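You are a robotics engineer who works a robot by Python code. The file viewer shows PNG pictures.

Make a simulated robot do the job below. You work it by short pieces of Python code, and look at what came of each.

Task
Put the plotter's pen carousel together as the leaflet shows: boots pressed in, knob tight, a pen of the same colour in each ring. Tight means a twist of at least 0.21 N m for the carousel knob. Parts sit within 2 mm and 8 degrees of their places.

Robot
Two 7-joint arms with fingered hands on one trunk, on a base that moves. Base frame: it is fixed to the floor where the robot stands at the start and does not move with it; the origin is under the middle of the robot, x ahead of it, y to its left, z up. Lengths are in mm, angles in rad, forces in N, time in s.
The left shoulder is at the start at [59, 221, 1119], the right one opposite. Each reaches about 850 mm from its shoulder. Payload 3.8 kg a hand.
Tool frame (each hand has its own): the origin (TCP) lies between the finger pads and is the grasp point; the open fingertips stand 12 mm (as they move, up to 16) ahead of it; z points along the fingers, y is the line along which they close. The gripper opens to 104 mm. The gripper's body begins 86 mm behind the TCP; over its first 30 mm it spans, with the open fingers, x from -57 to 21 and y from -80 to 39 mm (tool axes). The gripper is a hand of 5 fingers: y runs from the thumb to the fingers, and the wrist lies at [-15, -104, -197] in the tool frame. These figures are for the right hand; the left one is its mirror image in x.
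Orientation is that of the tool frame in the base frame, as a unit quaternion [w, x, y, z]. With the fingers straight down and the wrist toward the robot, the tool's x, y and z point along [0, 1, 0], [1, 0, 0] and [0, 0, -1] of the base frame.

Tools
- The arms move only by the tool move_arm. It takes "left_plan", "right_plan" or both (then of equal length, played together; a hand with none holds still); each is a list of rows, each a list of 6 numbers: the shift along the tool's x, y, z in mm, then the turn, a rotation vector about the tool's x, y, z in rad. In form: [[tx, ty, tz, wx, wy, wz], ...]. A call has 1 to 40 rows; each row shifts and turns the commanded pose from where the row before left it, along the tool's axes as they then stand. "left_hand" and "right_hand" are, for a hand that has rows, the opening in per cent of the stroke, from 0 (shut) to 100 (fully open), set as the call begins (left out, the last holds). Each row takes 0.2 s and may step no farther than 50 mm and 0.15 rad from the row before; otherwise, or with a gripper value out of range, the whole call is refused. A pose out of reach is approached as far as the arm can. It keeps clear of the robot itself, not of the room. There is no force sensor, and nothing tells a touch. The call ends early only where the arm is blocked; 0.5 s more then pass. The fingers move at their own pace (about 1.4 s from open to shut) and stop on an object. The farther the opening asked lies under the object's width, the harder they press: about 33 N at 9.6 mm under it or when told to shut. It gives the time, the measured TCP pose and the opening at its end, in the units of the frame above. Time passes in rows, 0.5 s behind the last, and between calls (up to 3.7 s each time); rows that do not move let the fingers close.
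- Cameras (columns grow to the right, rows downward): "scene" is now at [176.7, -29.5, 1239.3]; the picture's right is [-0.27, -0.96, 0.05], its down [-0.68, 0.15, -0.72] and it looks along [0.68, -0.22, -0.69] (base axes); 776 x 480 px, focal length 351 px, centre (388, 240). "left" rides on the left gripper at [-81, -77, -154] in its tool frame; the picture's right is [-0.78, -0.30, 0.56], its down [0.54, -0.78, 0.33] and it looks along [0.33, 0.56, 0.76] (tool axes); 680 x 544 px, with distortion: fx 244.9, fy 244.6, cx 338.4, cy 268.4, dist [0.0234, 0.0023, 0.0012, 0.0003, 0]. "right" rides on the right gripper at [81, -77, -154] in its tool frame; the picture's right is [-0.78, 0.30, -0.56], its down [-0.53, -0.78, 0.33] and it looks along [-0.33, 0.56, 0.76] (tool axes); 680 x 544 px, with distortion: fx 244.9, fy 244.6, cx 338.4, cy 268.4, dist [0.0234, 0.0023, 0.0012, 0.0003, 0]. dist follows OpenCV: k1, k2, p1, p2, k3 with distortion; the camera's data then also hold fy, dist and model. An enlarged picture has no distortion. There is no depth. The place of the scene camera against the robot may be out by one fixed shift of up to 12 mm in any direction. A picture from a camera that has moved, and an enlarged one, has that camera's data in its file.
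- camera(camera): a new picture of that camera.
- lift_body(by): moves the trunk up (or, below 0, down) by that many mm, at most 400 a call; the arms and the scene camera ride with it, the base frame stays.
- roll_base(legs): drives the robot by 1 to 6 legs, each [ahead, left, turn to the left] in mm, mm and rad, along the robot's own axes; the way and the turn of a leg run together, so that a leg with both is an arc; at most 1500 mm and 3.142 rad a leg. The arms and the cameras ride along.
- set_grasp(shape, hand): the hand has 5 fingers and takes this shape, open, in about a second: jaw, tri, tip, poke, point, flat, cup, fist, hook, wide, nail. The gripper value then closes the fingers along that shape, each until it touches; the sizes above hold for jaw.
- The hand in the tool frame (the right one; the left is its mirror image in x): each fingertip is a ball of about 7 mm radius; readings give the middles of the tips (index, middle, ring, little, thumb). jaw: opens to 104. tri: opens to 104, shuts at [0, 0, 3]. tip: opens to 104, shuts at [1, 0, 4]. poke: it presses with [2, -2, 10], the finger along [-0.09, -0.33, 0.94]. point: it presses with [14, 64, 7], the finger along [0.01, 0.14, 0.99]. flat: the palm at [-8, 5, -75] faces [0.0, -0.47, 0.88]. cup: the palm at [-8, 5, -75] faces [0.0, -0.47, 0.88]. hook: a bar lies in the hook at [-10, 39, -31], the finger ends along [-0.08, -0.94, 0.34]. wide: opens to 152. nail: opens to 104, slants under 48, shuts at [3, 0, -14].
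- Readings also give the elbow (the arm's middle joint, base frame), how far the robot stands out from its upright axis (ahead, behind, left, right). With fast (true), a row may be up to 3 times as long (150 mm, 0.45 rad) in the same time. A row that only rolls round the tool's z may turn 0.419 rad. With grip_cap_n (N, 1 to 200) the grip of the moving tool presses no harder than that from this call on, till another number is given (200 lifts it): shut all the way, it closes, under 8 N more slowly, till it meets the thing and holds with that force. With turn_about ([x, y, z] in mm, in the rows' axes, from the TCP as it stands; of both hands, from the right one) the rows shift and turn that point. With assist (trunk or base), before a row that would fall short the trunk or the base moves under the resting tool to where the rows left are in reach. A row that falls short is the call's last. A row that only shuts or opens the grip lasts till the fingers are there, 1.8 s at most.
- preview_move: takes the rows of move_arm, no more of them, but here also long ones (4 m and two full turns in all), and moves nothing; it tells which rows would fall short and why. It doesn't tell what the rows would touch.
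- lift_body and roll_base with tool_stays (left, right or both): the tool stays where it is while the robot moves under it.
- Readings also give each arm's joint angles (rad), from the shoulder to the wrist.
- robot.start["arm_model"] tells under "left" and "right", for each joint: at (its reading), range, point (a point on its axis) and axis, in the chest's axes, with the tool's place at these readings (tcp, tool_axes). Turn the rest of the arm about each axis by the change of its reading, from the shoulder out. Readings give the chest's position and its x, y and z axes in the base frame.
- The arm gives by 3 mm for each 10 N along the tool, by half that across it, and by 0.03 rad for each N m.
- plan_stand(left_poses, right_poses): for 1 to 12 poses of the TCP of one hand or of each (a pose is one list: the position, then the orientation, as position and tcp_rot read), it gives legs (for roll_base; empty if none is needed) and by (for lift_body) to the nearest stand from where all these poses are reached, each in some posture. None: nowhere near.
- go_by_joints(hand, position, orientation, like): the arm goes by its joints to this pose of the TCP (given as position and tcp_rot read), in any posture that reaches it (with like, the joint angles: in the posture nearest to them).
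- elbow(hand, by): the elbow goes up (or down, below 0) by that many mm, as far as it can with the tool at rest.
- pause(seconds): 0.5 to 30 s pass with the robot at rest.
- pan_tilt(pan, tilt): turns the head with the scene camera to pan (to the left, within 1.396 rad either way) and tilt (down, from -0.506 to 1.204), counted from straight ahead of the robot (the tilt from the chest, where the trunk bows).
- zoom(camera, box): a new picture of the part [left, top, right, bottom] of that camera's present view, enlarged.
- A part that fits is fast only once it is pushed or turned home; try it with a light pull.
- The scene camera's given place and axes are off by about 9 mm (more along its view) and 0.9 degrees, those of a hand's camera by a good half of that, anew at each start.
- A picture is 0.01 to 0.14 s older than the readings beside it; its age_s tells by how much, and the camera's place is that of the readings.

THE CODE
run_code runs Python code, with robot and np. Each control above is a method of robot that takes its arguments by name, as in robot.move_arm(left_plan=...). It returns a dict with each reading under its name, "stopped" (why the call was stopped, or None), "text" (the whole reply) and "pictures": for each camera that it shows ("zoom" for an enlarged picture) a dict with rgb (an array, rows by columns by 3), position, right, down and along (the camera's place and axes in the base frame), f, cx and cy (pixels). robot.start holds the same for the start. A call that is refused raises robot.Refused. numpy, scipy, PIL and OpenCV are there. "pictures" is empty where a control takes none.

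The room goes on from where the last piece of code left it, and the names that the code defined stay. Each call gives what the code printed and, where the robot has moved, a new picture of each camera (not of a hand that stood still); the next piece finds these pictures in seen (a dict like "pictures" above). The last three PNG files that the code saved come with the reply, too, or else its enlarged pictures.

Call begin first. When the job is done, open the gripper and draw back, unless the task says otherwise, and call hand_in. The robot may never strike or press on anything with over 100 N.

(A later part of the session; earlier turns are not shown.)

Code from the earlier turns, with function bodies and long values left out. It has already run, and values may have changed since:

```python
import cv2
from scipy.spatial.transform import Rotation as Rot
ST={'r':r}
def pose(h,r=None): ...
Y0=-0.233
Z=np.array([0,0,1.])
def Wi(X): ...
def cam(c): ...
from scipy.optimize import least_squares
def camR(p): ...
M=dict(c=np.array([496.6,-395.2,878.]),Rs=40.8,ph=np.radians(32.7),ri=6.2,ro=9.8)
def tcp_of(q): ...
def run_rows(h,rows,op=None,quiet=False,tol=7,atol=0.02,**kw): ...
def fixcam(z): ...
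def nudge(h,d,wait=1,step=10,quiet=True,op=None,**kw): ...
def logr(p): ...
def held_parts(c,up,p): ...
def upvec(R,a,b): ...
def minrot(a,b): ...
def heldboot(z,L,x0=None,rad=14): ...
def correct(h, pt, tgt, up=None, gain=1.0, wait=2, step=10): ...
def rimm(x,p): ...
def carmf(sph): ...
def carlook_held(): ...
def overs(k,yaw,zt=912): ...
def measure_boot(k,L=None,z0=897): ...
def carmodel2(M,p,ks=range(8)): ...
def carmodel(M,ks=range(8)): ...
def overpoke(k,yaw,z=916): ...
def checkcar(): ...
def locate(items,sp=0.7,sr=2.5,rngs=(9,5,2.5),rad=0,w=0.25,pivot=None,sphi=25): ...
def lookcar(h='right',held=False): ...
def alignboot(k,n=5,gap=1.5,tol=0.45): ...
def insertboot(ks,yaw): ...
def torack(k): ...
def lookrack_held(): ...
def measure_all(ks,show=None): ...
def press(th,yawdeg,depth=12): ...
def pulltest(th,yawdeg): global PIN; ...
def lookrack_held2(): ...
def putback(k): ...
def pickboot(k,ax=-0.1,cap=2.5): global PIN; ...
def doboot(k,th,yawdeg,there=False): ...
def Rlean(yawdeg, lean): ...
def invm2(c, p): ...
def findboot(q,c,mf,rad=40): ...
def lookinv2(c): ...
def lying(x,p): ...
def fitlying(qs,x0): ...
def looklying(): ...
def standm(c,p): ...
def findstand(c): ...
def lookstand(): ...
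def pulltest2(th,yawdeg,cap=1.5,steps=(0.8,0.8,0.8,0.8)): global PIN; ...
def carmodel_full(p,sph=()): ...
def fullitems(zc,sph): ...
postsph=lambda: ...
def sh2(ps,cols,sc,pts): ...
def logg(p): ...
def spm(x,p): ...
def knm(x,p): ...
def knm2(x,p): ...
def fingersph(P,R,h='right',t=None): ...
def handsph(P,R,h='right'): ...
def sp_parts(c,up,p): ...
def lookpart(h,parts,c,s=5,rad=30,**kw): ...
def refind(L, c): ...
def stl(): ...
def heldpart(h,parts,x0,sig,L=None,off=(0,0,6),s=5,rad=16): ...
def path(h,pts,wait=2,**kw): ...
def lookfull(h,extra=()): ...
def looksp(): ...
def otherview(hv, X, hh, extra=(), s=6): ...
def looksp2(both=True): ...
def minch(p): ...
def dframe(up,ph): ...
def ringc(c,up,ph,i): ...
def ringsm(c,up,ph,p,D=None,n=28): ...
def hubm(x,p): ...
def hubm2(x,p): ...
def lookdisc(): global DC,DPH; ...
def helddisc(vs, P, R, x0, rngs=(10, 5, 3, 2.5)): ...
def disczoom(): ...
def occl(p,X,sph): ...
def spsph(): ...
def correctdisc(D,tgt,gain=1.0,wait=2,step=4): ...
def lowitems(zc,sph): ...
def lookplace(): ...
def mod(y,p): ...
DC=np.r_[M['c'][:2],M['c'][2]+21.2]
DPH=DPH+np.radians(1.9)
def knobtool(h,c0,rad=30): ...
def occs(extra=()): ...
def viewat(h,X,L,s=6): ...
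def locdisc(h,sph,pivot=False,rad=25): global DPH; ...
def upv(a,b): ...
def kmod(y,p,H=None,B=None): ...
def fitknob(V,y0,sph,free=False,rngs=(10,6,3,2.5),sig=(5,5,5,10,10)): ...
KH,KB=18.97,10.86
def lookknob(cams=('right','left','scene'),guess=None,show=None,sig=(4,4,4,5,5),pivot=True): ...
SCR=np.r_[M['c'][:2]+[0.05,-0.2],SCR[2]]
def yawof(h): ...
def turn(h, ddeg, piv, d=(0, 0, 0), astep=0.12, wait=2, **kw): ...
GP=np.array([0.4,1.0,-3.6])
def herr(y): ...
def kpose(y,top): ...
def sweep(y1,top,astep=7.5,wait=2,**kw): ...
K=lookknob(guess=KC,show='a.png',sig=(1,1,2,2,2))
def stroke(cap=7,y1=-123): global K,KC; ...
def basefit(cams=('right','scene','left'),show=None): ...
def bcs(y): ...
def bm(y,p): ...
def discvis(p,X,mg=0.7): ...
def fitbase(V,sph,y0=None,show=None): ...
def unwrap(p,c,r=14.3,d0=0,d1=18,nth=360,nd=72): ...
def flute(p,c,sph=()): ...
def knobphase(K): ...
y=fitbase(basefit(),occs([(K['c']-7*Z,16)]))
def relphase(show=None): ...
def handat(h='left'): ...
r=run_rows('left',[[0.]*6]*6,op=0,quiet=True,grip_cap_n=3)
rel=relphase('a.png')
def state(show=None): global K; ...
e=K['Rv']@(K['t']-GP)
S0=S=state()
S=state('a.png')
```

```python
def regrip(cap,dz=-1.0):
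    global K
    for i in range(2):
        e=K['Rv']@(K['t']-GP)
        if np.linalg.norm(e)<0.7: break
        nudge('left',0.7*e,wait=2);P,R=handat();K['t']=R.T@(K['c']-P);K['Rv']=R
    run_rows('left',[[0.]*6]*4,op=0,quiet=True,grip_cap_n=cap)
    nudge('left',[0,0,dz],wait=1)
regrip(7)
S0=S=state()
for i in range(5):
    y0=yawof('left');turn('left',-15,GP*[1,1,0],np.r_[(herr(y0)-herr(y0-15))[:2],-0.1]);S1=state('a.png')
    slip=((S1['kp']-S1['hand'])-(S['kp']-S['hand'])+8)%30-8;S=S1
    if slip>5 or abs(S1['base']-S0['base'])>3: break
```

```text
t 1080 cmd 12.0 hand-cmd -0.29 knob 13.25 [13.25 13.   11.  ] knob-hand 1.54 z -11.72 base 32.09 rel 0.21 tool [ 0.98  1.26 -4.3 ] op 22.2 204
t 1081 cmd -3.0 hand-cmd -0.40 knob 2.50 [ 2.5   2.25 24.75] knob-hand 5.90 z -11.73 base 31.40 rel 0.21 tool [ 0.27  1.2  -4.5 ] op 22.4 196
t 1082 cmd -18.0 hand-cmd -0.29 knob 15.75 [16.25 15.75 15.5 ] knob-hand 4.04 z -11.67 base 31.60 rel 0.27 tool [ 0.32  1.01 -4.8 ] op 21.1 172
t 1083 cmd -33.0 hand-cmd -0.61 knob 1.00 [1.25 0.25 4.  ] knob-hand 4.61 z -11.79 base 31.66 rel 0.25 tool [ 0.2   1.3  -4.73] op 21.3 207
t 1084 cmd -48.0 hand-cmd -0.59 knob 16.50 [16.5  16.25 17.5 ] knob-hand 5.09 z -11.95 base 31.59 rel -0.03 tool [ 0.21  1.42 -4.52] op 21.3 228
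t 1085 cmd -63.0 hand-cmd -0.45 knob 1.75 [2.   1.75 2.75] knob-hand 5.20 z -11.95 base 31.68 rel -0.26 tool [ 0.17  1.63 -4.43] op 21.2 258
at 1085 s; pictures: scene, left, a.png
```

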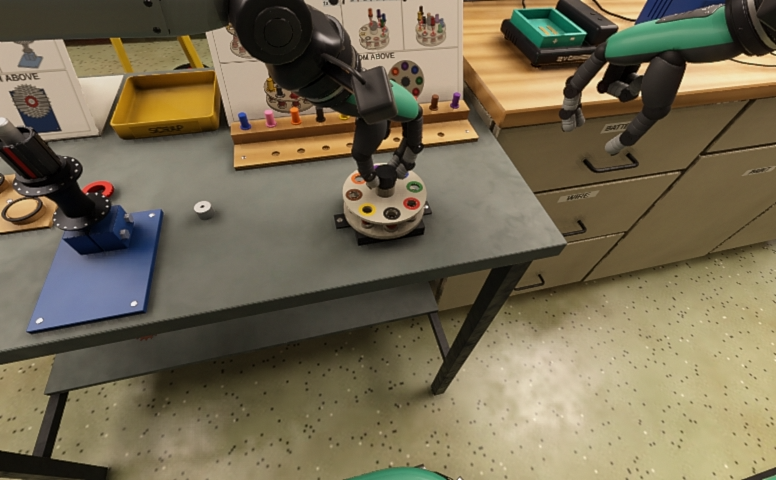

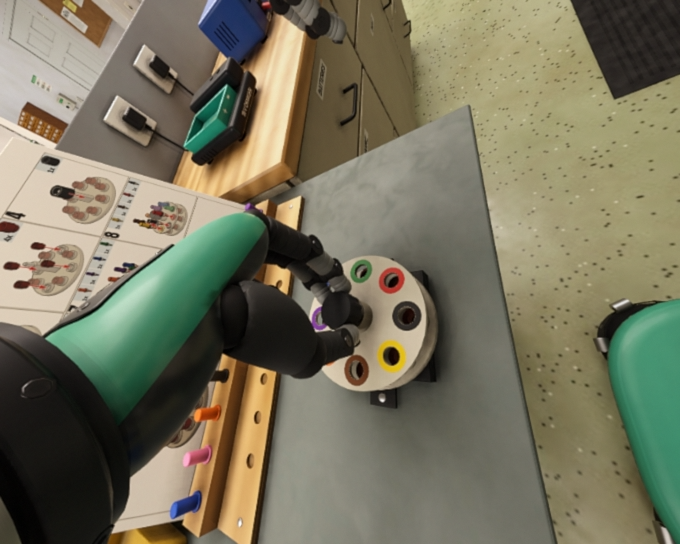

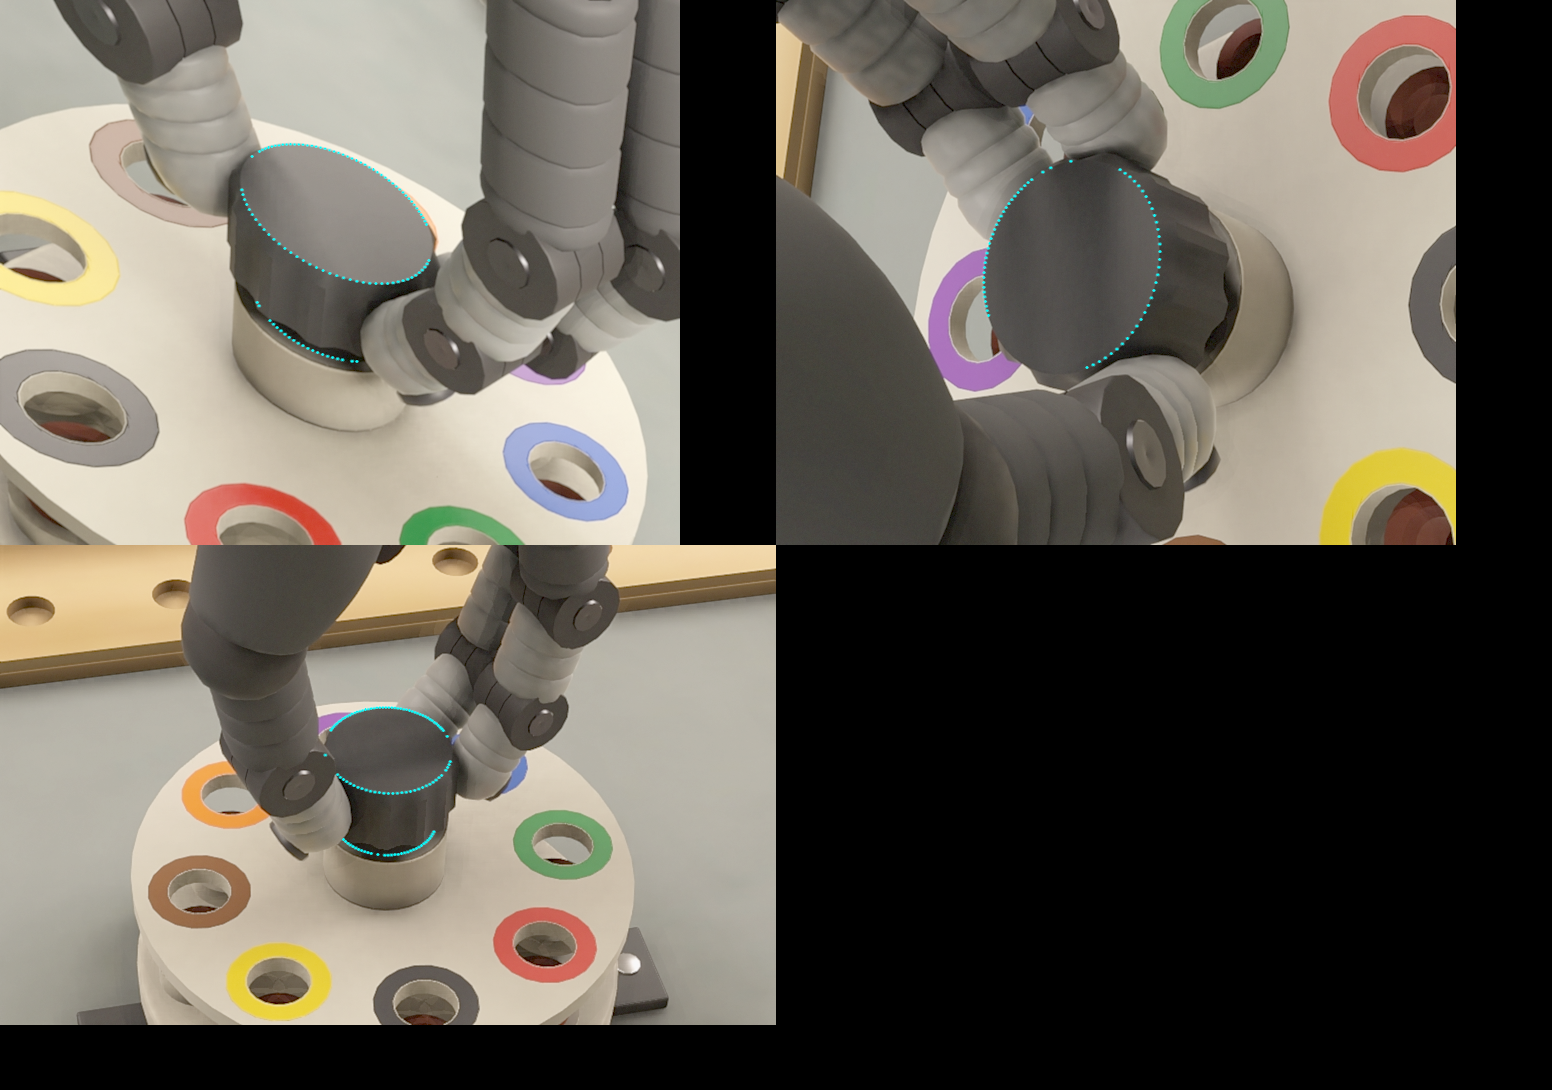

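```python
def back(y=12):
    run_rows('left',[[0.]*6]*3,op=40,quiet=True);sweep(y,K['c'][2]+0.5,astep=8.4);return state('a.png')
def steps(n,dy=15,lim=5):
    S0=S=state()
    for i in range(n):
        y0=yawof('left');turn('left',-dy,GP*[1,1,0],np.r_[(herr(y0)-herr(y0-dy))[:2],-0.1]);S1=state('a.png')
        slip=((S1['kp']-S1['hand'])-(S['kp']-S['hand'])+8)%30-8;S=S1
        if slip>lim or abs(S1['base']-S0['base'])>3 or abs(S1['rel'])>1.5: break
    return S
back();regrip(7);S=steps(5,lim=6)
```

```text
t 1090 cmd 12.0 hand-cmd -0.26 knob 2.75 [3.25 2.5  3.  ] knob-hand 21.01 z -11.88 base 31.86 rel 0.02 tool [ 1.96  0.67 -3.92] op 41.2 239
t 1093 cmd 12.0 hand-cmd -0.43 knob 3.25 [3.25 3.25 3.25] knob-hand 21.68 z -11.88 base 32.54 rel -0.08 tool [ 0.5   0.83 -3.96] op 22.5 199
t 1094 cmd -3.0 hand-cmd -0.40 knob 25.00 [25.25 24.75 17.5 ] knob-hand 28.40 z -11.82 base 32.43 rel -0.43 tool [-0.49  1.11 -4.11] op 21.3 206
at 1094 s; pictures: scene, left, a.png
```

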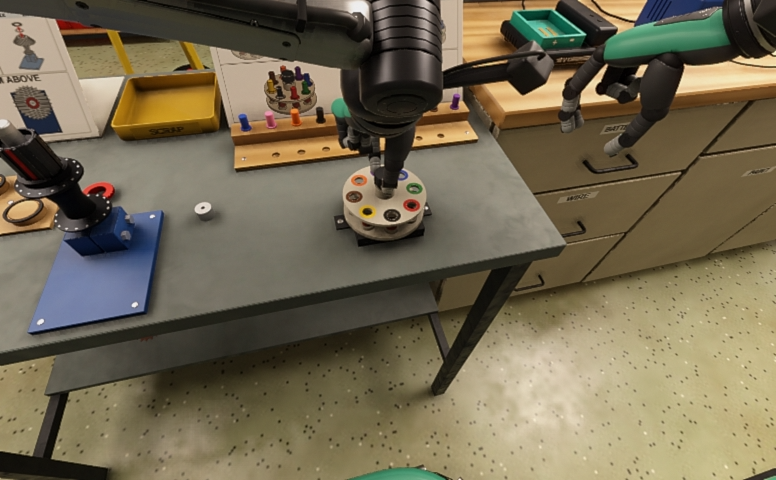

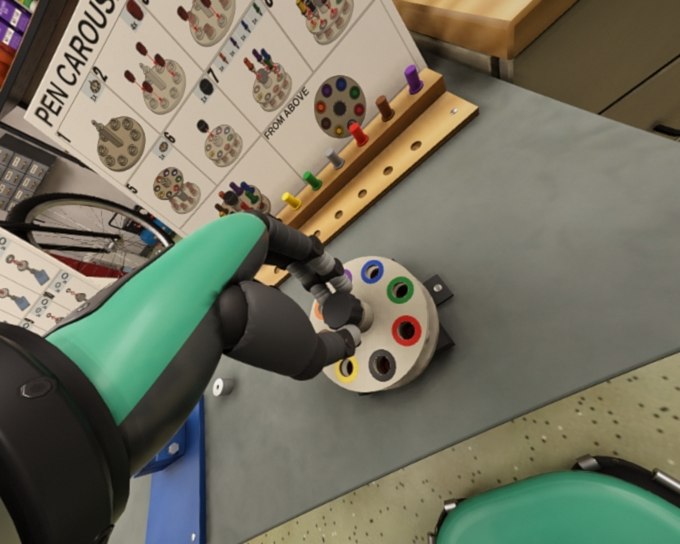

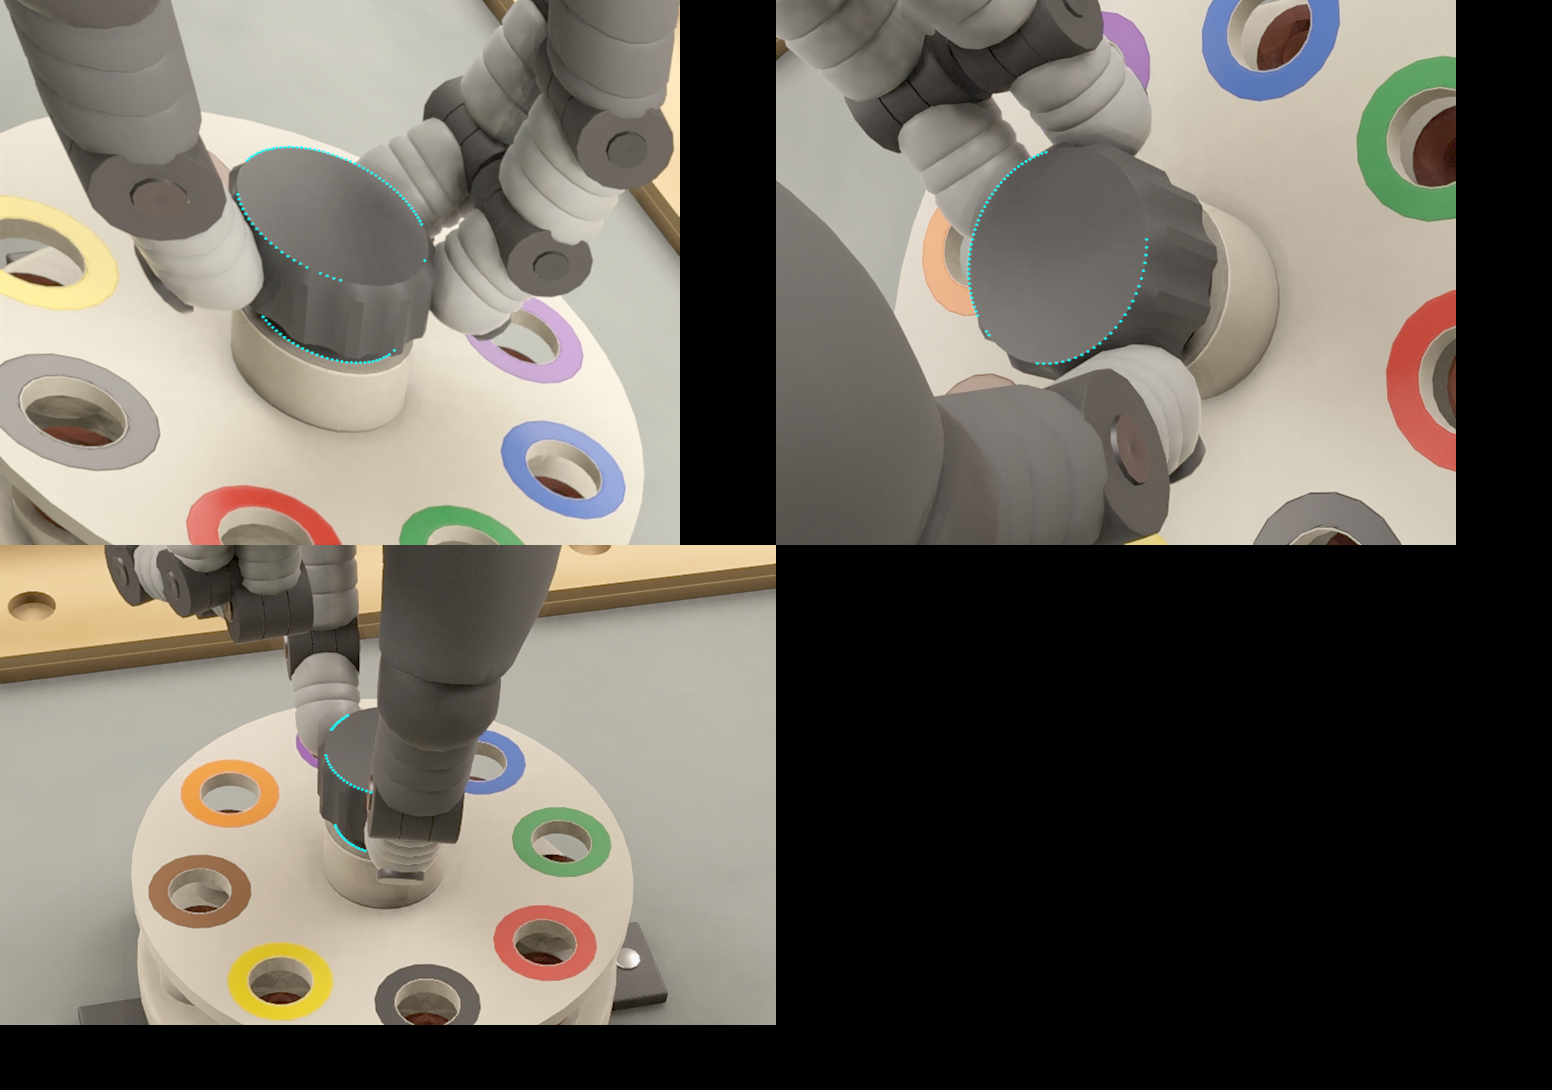

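```python
S=steps(4,lim=6);print(ST['r']['left_fingertips'])
```

```text
t 1094 cmd -3.0 hand-cmd -0.40 knob 25.00 [25.   24.75 17.5 ] knob-hand 28.40 z -11.82 base 32.43 rel -0.43 tool [-0.49  1.11 -4.11] op 21.3 205
t 1096 cmd -18.0 hand-cmd -0.28 knob 13.00 [13.25 12.75 13.  ] knob-hand 1.28 z -11.77 base 31.36 rel -0.66 tool [-0.29  0.74 -4.83] op 23.9 180
t 1097 cmd -33.0 hand-cmd -0.16 knob 29.75 [ 0.25 29.5  29.75] knob-hand 2.91 z -11.84 base 31.50 rel -1.02 tool [-0.3   1.07 -4.58] op 23.9 220
t 1098 cmd -48.0 hand-cmd -0.09 knob 18.50 [19.25 18.25 18.5 ] knob-hand 6.59 z -11.88 base 31.44 rel -1.21 tool [-0.5   1.18 -4.72] op 23.6 265
t 1099 cmd -63.0 hand-cmd -0.11 knob 6.25 [6.25 6.   6.  ] knob-hand 9.36 z -11.95 base 31.38 rel -1.51 tool [-0.37  1.31 -4.68] op 23.6 269
[[-8.5, 17.3, 4.6], [8.7, 16.4, 4.2], [24.8, -5.2, -65.3], [37.3, -6.2, -71.1], [0.1, -19.4, 1.9]]
at 1099 s; pictures: scene, left, a.png
```

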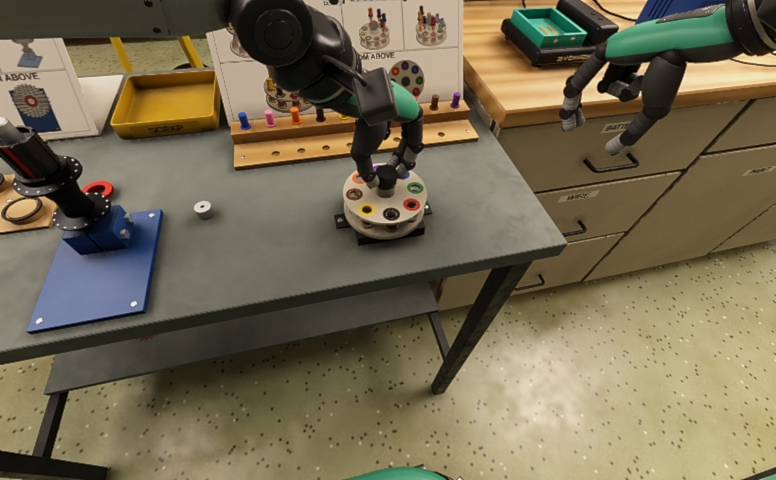

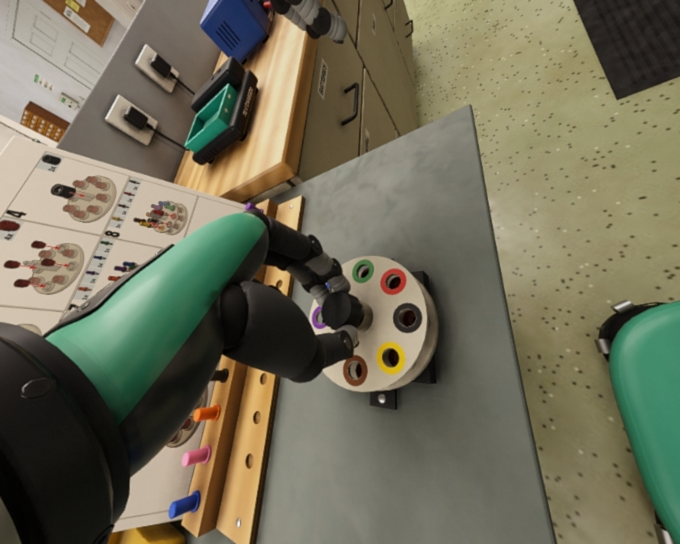

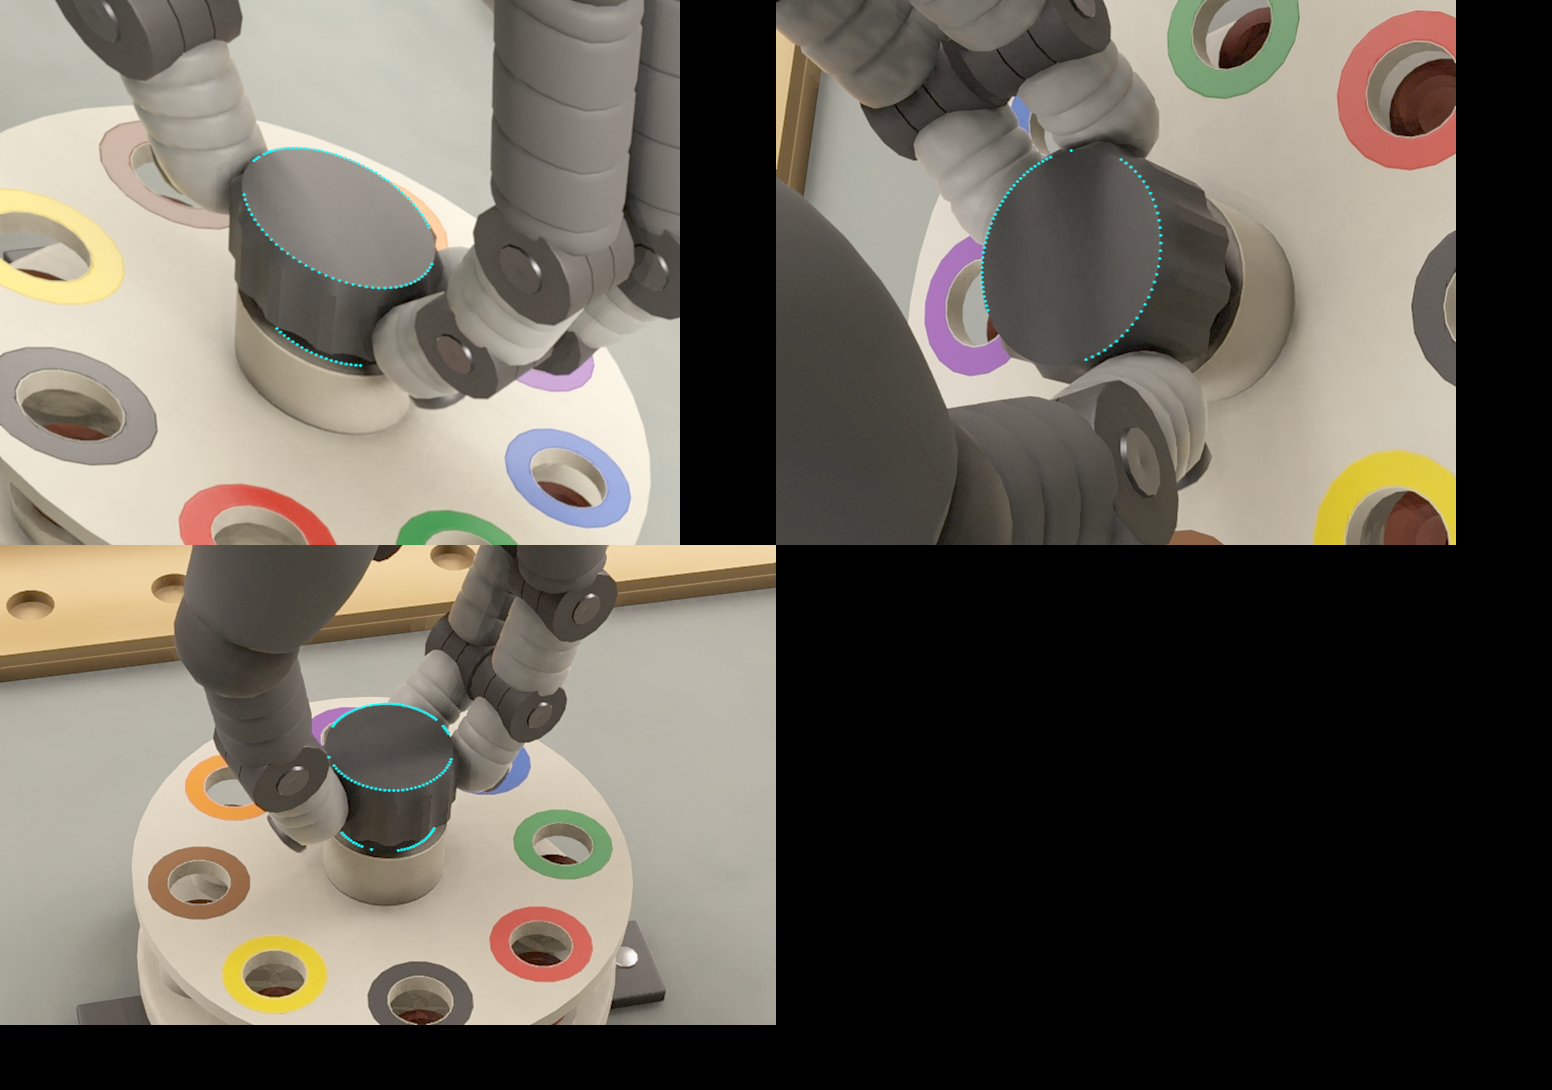

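```python
def shot(h='left',n=2):
    ps=[cam(h) for i in range(n)];p=fixcam(dict(ps[0],cam=h));p['g']=np.mean([cv2.cvtColor(np.ascontiguousarray(q['rgb']),cv2.COLOR_RGB2GRAY).astype(np.float32) for q in ps],0);return p
KM=np.array([[244.9,0,338.4],[0,244.6,268.4],[0,0,1]]);KD=np.array([0.0234,0.0023,0.0012,0.0003,0])
def handmove(a,b,h='left',show=None):
    def pre(g):
        g=np.log(g+10);g=g-cv2.GaussianBlur(g,(0,0),8);return np.clip(128+g*200,0,255).astype(np.uint8)
    A,B=pre(a['g']),pre(b['g']);mk=np.full(A.shape,255,np.uint8)
    poly=np.array([[0,290],[130,240],[240,190],[300,200],[450,240],[470,400],[330,420],[230,400],[160,480],[150,544],[0,544]])
    if h=='right': poly[:,0]=680-poly[:,0]
    cv2.fillPoly(mk,[poly],0);mk[:12]=0;mk[-12:]=0;mk[:,:12]=0;mk[:,-12:]=0
    u=cv2.goodFeaturesToTrack(A,600,0.02,7,mask=mk,blockSize=7);v,ok,_=cv2.calcOpticalFlowPyrLK(A,B,u,None,winSize=(15,15),maxLevel=2,criteria=(3,50,0.001));ok=ok[:,0]>0
    nu=cv2.undistortPoints(u[ok]+0.5,KM,KD)[:,0];nv=cv2.undistortPoints(v[ok]+0.5,KM,KD)[:,0];Rc=camR(a);o=a['position']
    d=np.c_[nu,np.ones(len(nu))]@Rc.T;t=np.where(d[:,2]<-0.02,(875-o[2])/np.minimum(d[:,2],-0.02),1e4);Y=np.array([Wi(x) for x in o+t[:,None]*d])
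    on=(Y[:,0]>375)&(Y[:,0]<730)&(Y[:,1]>-340)&(Y[:,1]<700);fl=(Y[:,0]<340)&(d[:,2]<-0.3)|((Y[:,1]<-400)&(Y[:,0]<520)&(d[:,2]<-0.3))
    t=np.where(on,t,np.where(fl,o[2]/np.maximum(-d[:,2],0.3),600));use=on|fl;X=(o+t[:,None]*d)[use];nv=nv[use];P,R=tcp_of(a)
    def res(x):
        Q=Rot.from_rotvec(x[3:]/1000).as_matrix();c=(X-(P+x[:3]+Q@(o-P)))@(Q@Rc);return ((c[:,:2]/c[:,2:]-nv)*245).ravel()
    s=least_squares(res,np.zeros(6),loss='cauchy',f_scale=0.1)
    print('   move mm',s.x[:3],'mrad',s.x[3:],'n',on.sum(),fl.sum(),'med',np.median(abs(s.fun)).round(3));return s.x
a=shot();r0=pose('left')
run_rows('left',[[0.]*6]*2,quiet=True);b=shot();handmove(a,b)
run_rows('left',[[0.]*6]*3,op=40,quiet=True);c=shot();handmove(b,c)
run_rows('left',[[0.]*6]*2,quiet=True);d=shot();handmove(c,d)
S=state('a.png')
```

```text
move mm [-0.01  0.06 -0.1 ] mrad [-0.16  0.76  1.49] n 34 94 med 0.023
   move mm [-0.63 -0.13 -0.29] mrad [ 0.92  0.58 -4.31] n 35 93 med 0.044
   move mm [-0.   -0.01  0.03] mrad [-0.02 -0.06 -0.04] n 34 98 med 0.011
t 1102 cmd -63.0 hand-cmd -0.28 knob 7.25 [7.5  7.25 7.25] knob-hand 10.53 z -11.96 base 31.33 rel -1.19 tool [ 0.22  1.68 -5.13] op 42.2 288
at 1102 s; pictures: scene, left, a.png
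```

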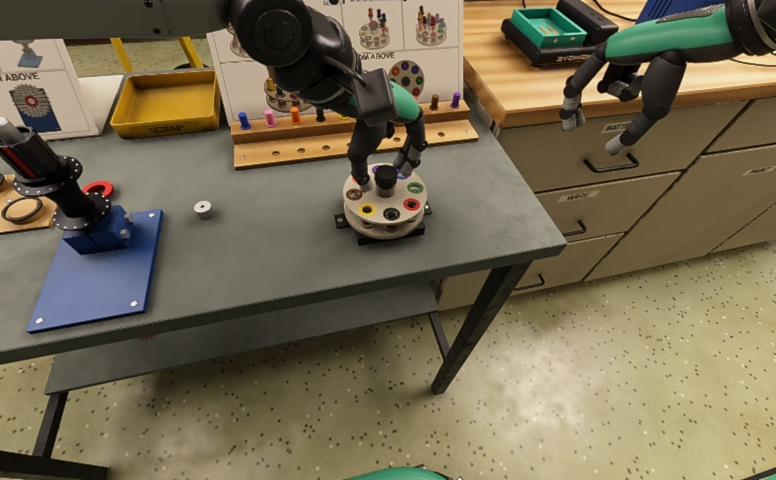

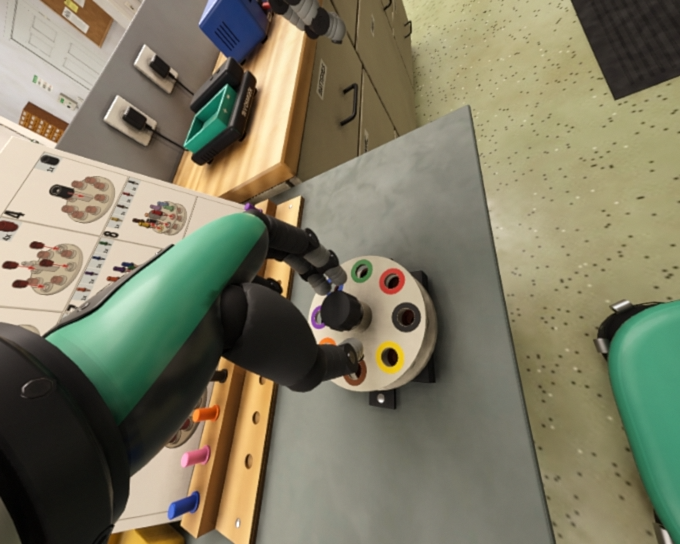

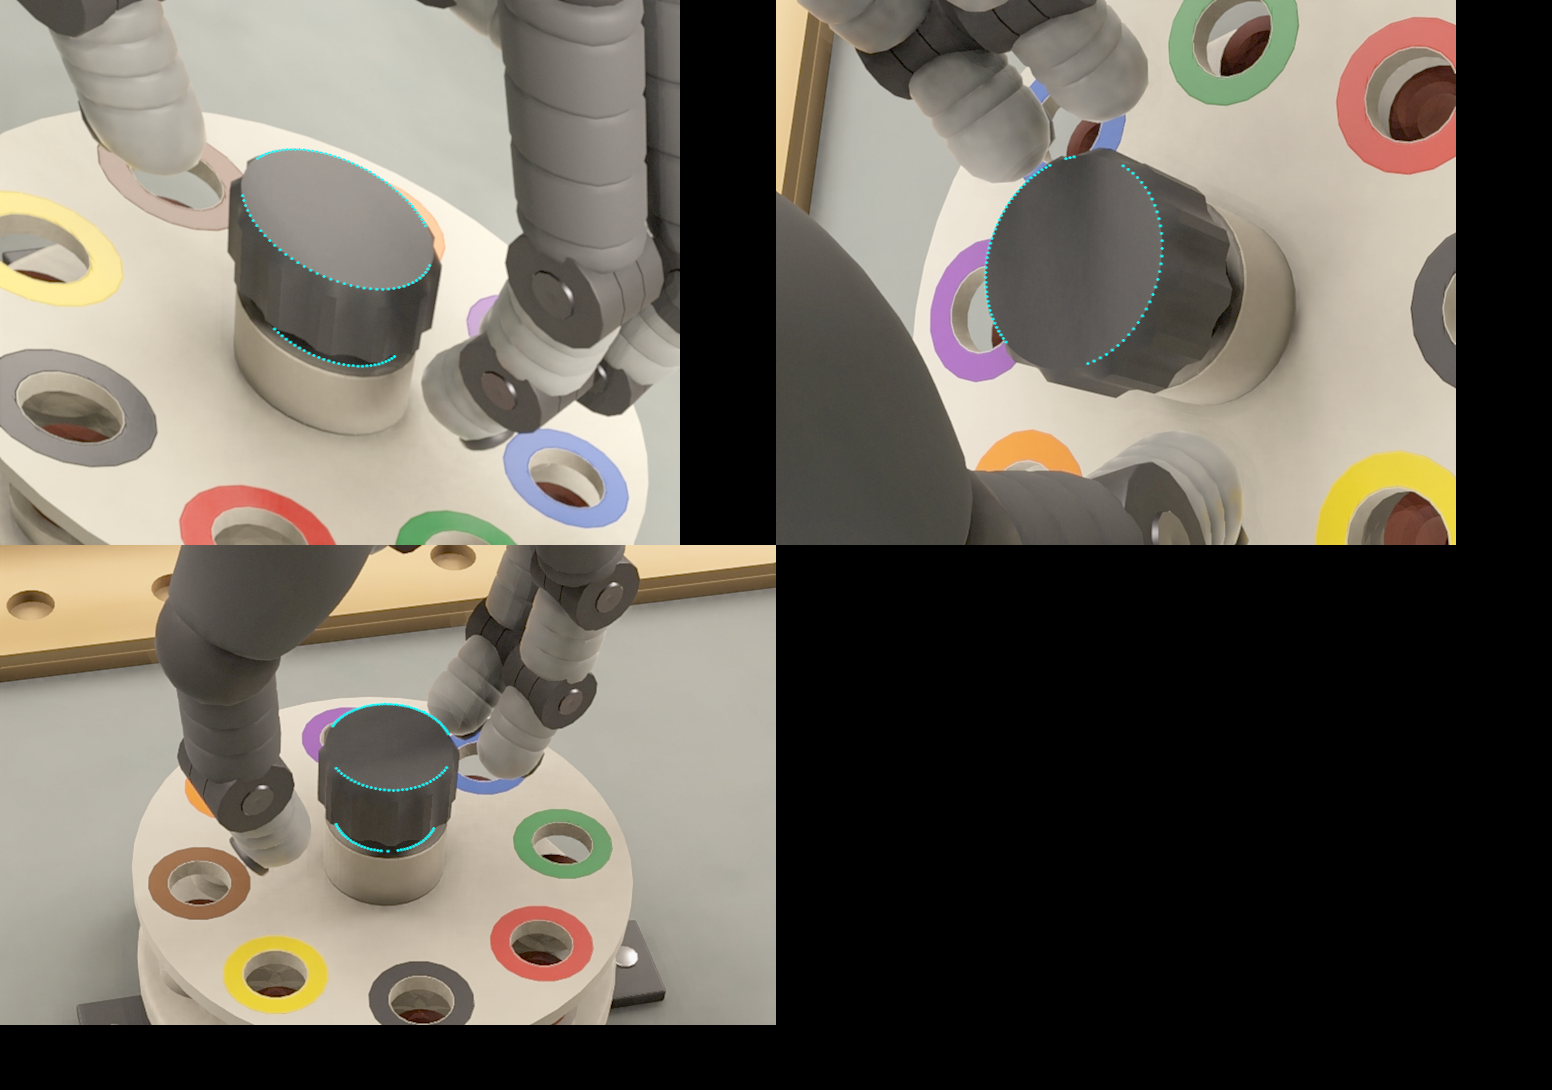

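```python
sweep(-20,K['c'][2])
for i in range(3):
    P,R=handat();e=np.r_[K['c'][:2],DC[2]]-(P+R@np.array([0.2,1.0,11.5]));print(e)
    if np.linalg.norm(e)<0.7: break
    nudge('left',e*(1 if i==0 else 0.7),step=6,wait=2)
r=run_rows('left',[[0.]*6]*5,op=0,quiet=True,grip_cap_n=10);print(r['left_opening'],r['left_fingertips'])
rel=relphase()
for i in range(5):
    turn('left',2.0,np.array([0.2,1,0.]),d=(0,0,-0.1),astep=0.04,wait=1)
    rel=relphase('a.png')
    if rel>1.2: break
a=shot();run_rows('left',[[0.]*6]*3,op=40,quiet=True);handmove(a,shot());rel=relphase('a.png')
```

```text
[  0.6    0.36 -16.88]
[-0.8   0.06 -0.29]
[-0.35 -1.11  0.05]
17.2 [[-8.8, 14.9, 4.5], [8.6, 15.5, 3.8], [25.0, -6.0, -64.0], [37.2, -5.7, -70.6], [-0.3, -18.7, 3.1]]
base-disc: xy [ 0.23 -0.05] phase 31.43 disc 30.33 rel -1.1 gap err 0.23 0.55 200 260
base-disc: xy [ 0.26 -0.02] phase 31.94 disc 30.84 rel -1.11 gap err 0.18 0.54 205 263
base-disc: xy [ 0.3  -0.04] phase 32.39 disc 31.31 rel -1.08 gap err 0.14 0.45 211 265
base-disc: xy [ 0.28 -0.03] phase 32.41 disc 31.35 rel -1.06 gap err 0.19 0.5 209 262
base-disc: xy [ 0.28 -0.03] phase 33.15 disc 32.12 rel -1.03 gap err 0.19 0.49 203 260
Traceback (most recent call last):
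  File "code133", line 9, in <module>
    turn('left',2.0,np.array([0.2,1,0.]),d=(0,0,-0.1),astep=0.04,wait=1)
    ~~~~^^^^^^^^^^^^^^^^^^^^^^^^^^^^^^^^^^^^^^^^^^^^^^^^^^^^^^^^^^^^^^^^
  File "code118", line 8, in turn
    return run_rows(h,rows+[[0.]*6]*wait,quiet=True,**kw)
  File "code19", line 16, in run_rows
    raise Short(str((Wi(p1),e,ea,r['stopped'])))
Short: (array([ 479.22, -116.14,  919.7 ]), array([ 1.75, -2.05,  0.6 ]), array([-0.  ,  0.  , -0.02]), None)
at 1112 s; pictures: scene, left, a.png
```

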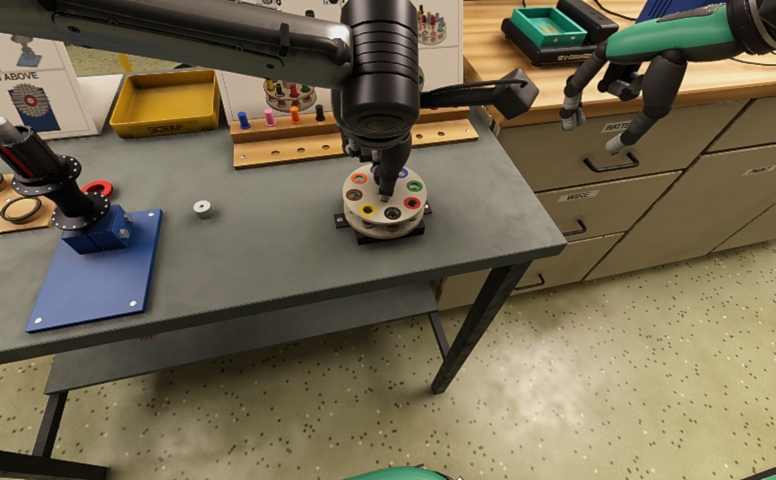

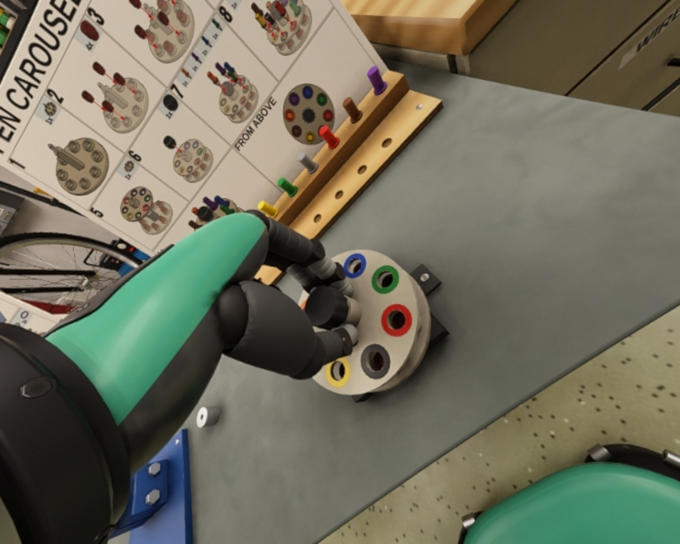

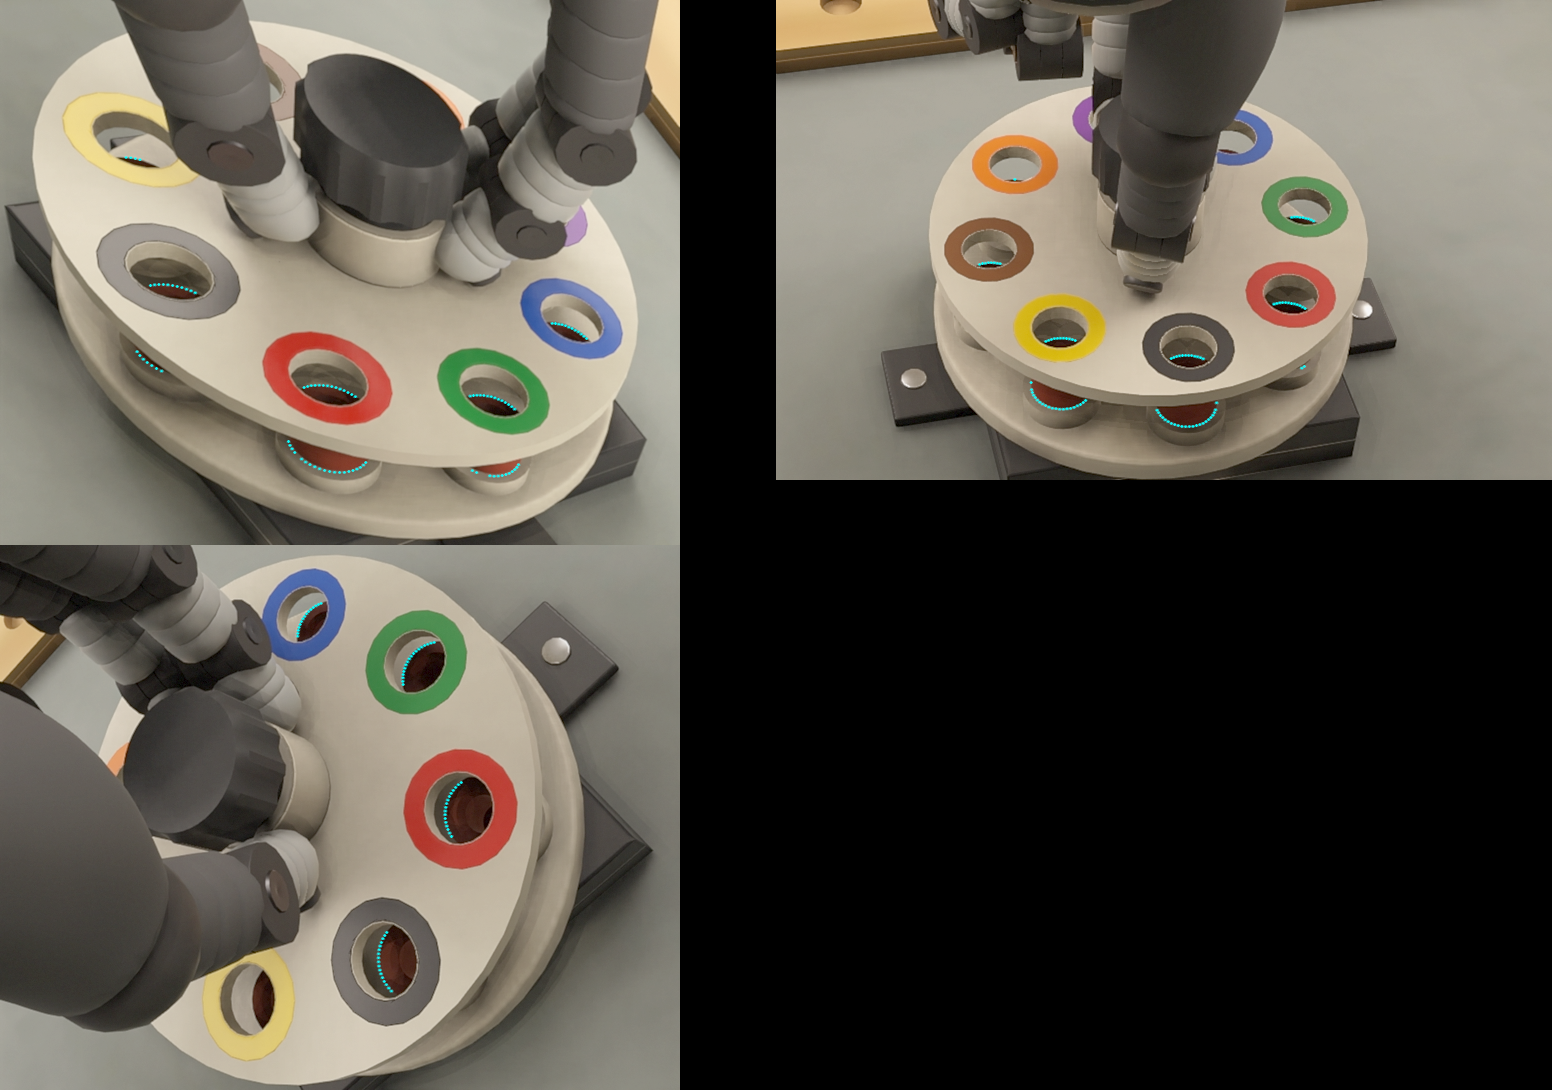

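```python
rel=relphase()
a=shot();run_rows('left',[[0.]*6]*3,op=40,quiet=True,atol=0.05);handmove(a,shot());rel=relphase()
nudge('left',[0,0,17],step=8,wait=0)
sweep(-63,K['c'][2]+0.5);S=state('a.png')
```

```text
base-disc: xy [ 0.23 -0.04] phase 33.62 disc 32.63 rel -0.99 gap err 0.21 0.56 201 260
   move mm [0.13 0.42 0.29] mrad [ 0.83 -1.47  3.34] n 53 0 med 0.079
base-disc: xy [ 0.25 -0.01] phase 33.39 disc 32.28 rel -1.11 gap err 0.27 0.54 205 260
t 1117 cmd -63.0 hand-cmd -0.39 knob 9.25 [9.25 9.25 9.5 ] knob-hand 12.64 z -11.96 base 33.51 rel -1.19 tool [-1.11  1.83 -2.77] op 40.3 295
at 1117 s; pictures: scene, left, a.png
```

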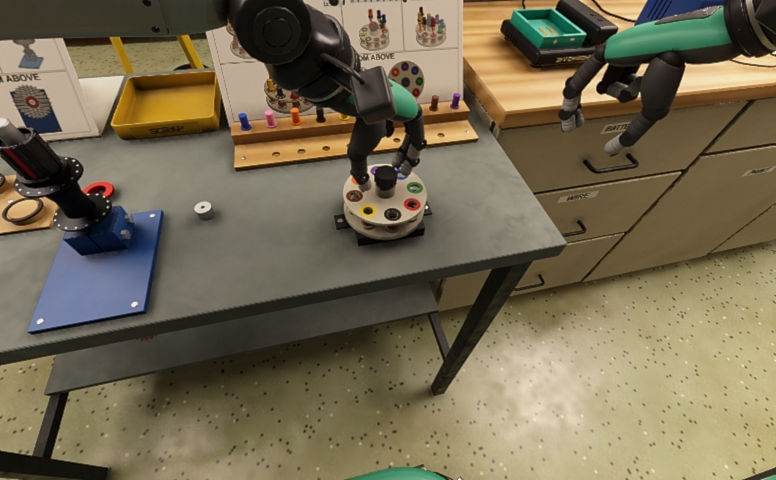

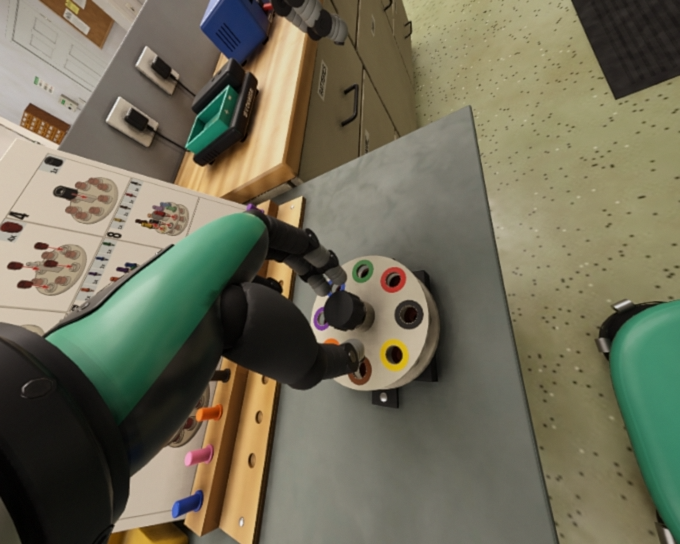

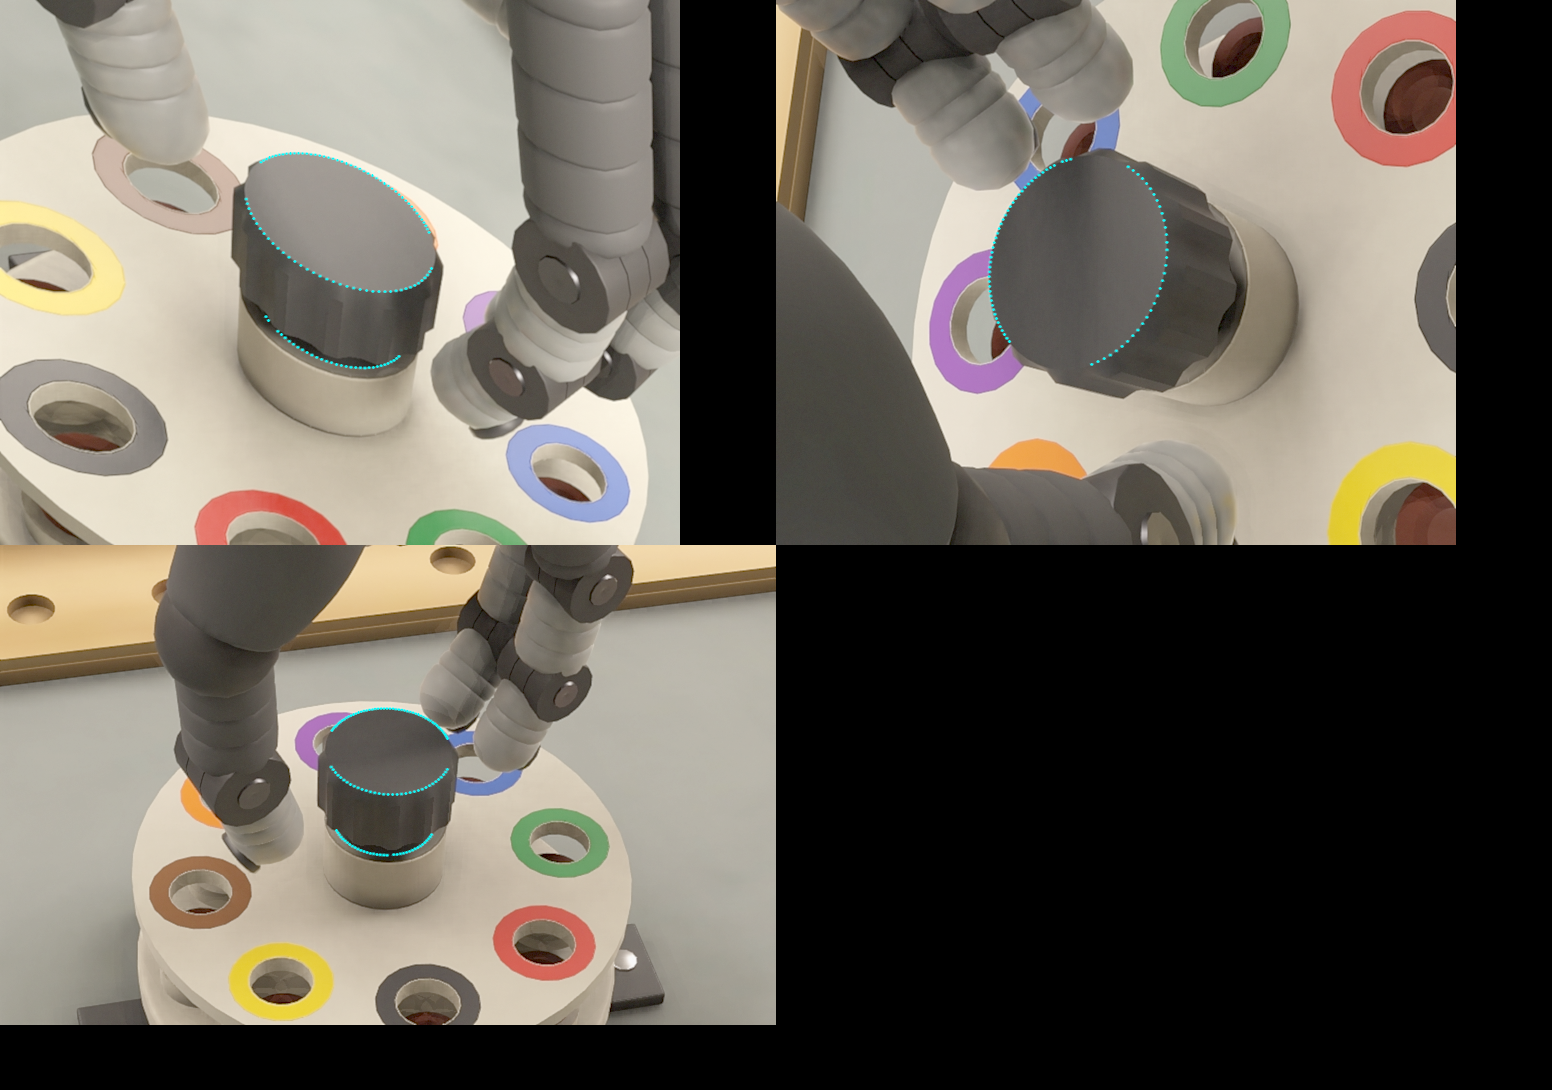

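```python
sweep(-80,K['c'][2]+0.5);S=state();regrip(9);S=state()
for i in range(3):
    y0=yawof('left');dy=25 if i<2 else 25
    turn('left',dy,GP*[1,1,0],np.r_[(herr(y0)-herr(y0+dy))[:2],0],atol=0.05);S=state('a.png')
y0=yawof('left');turn('left',17,GP*[1,1,0],np.r_[(herr(y0)-herr(y0+17))[:2],0],atol=0.05);S=state('a.png')
a=shot();run_rows('left',[[0.]*6]*3,op=40,quiet=True,atol=0.05);handmove(a,shot());S=state('a.png')
```

```text
t 1118 cmd -80.0 hand-cmd -0.60 knob 9.25 [9.5  9.25 9.25] knob-hand 29.85 z -11.95 base 33.61 rel -1.27 tool [-0.46  1.85 -3.91] op 40.3 299
t 1122 cmd -80.0 hand-cmd -0.45 knob 9.25 [ 2.75  9.25 16.75] knob-hand 29.70 z -11.92 base 33.79 rel -1.37 tool [ 0.65  0.87 -4.17] op 22.0 252
t 1124 cmd -55.0 hand-cmd -0.38 knob 29.00 [29.75 29.   29.  ] knob-hand 24.38 z -11.90 base 33.77 rel -0.83 tool [ 1.28  1.08 -4.23] op 22.0 262
t 1125 cmd -30.0 hand-cmd -0.18 knob 29.25 [29.5 29.  29. ] knob-hand 29.43 z -11.85 base 33.64 rel -0.86 tool [ 0.64  1.15 -4.52] op 22.0 205
t 1126 cmd -5.0 hand-cmd -0.48 knob 25.75 [ 3.25  3.25 20.75] knob-hand 1.23 z -11.87 base 33.49 rel -0.83 tool [ 0.45  1.4  -4.67] op 23.0 194
t 1127 cmd 12.0 hand-cmd -0.54 knob 11.75 [11.75 11.5  12.  ] knob-hand 0.29 z -11.82 base 32.46 rel -0.50 tool [ 0.5   0.93 -4.72] op 23.7 198
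   move mm [-0.36  0.2   0.2 ] mrad [ 0.9  -0.54 -1.12] n 80 2 med 0.069
t 1129 cmd 12.0 hand-cmd -0.62 knob 12.00 [12.25 12.   12.  ] knob-hand 0.62 z -11.79 base 32.38 rel -0.46 tool [ 0.37  1.39 -4.27] op 41.6 230
at 1129 s; pictures: scene, left, a.png
```

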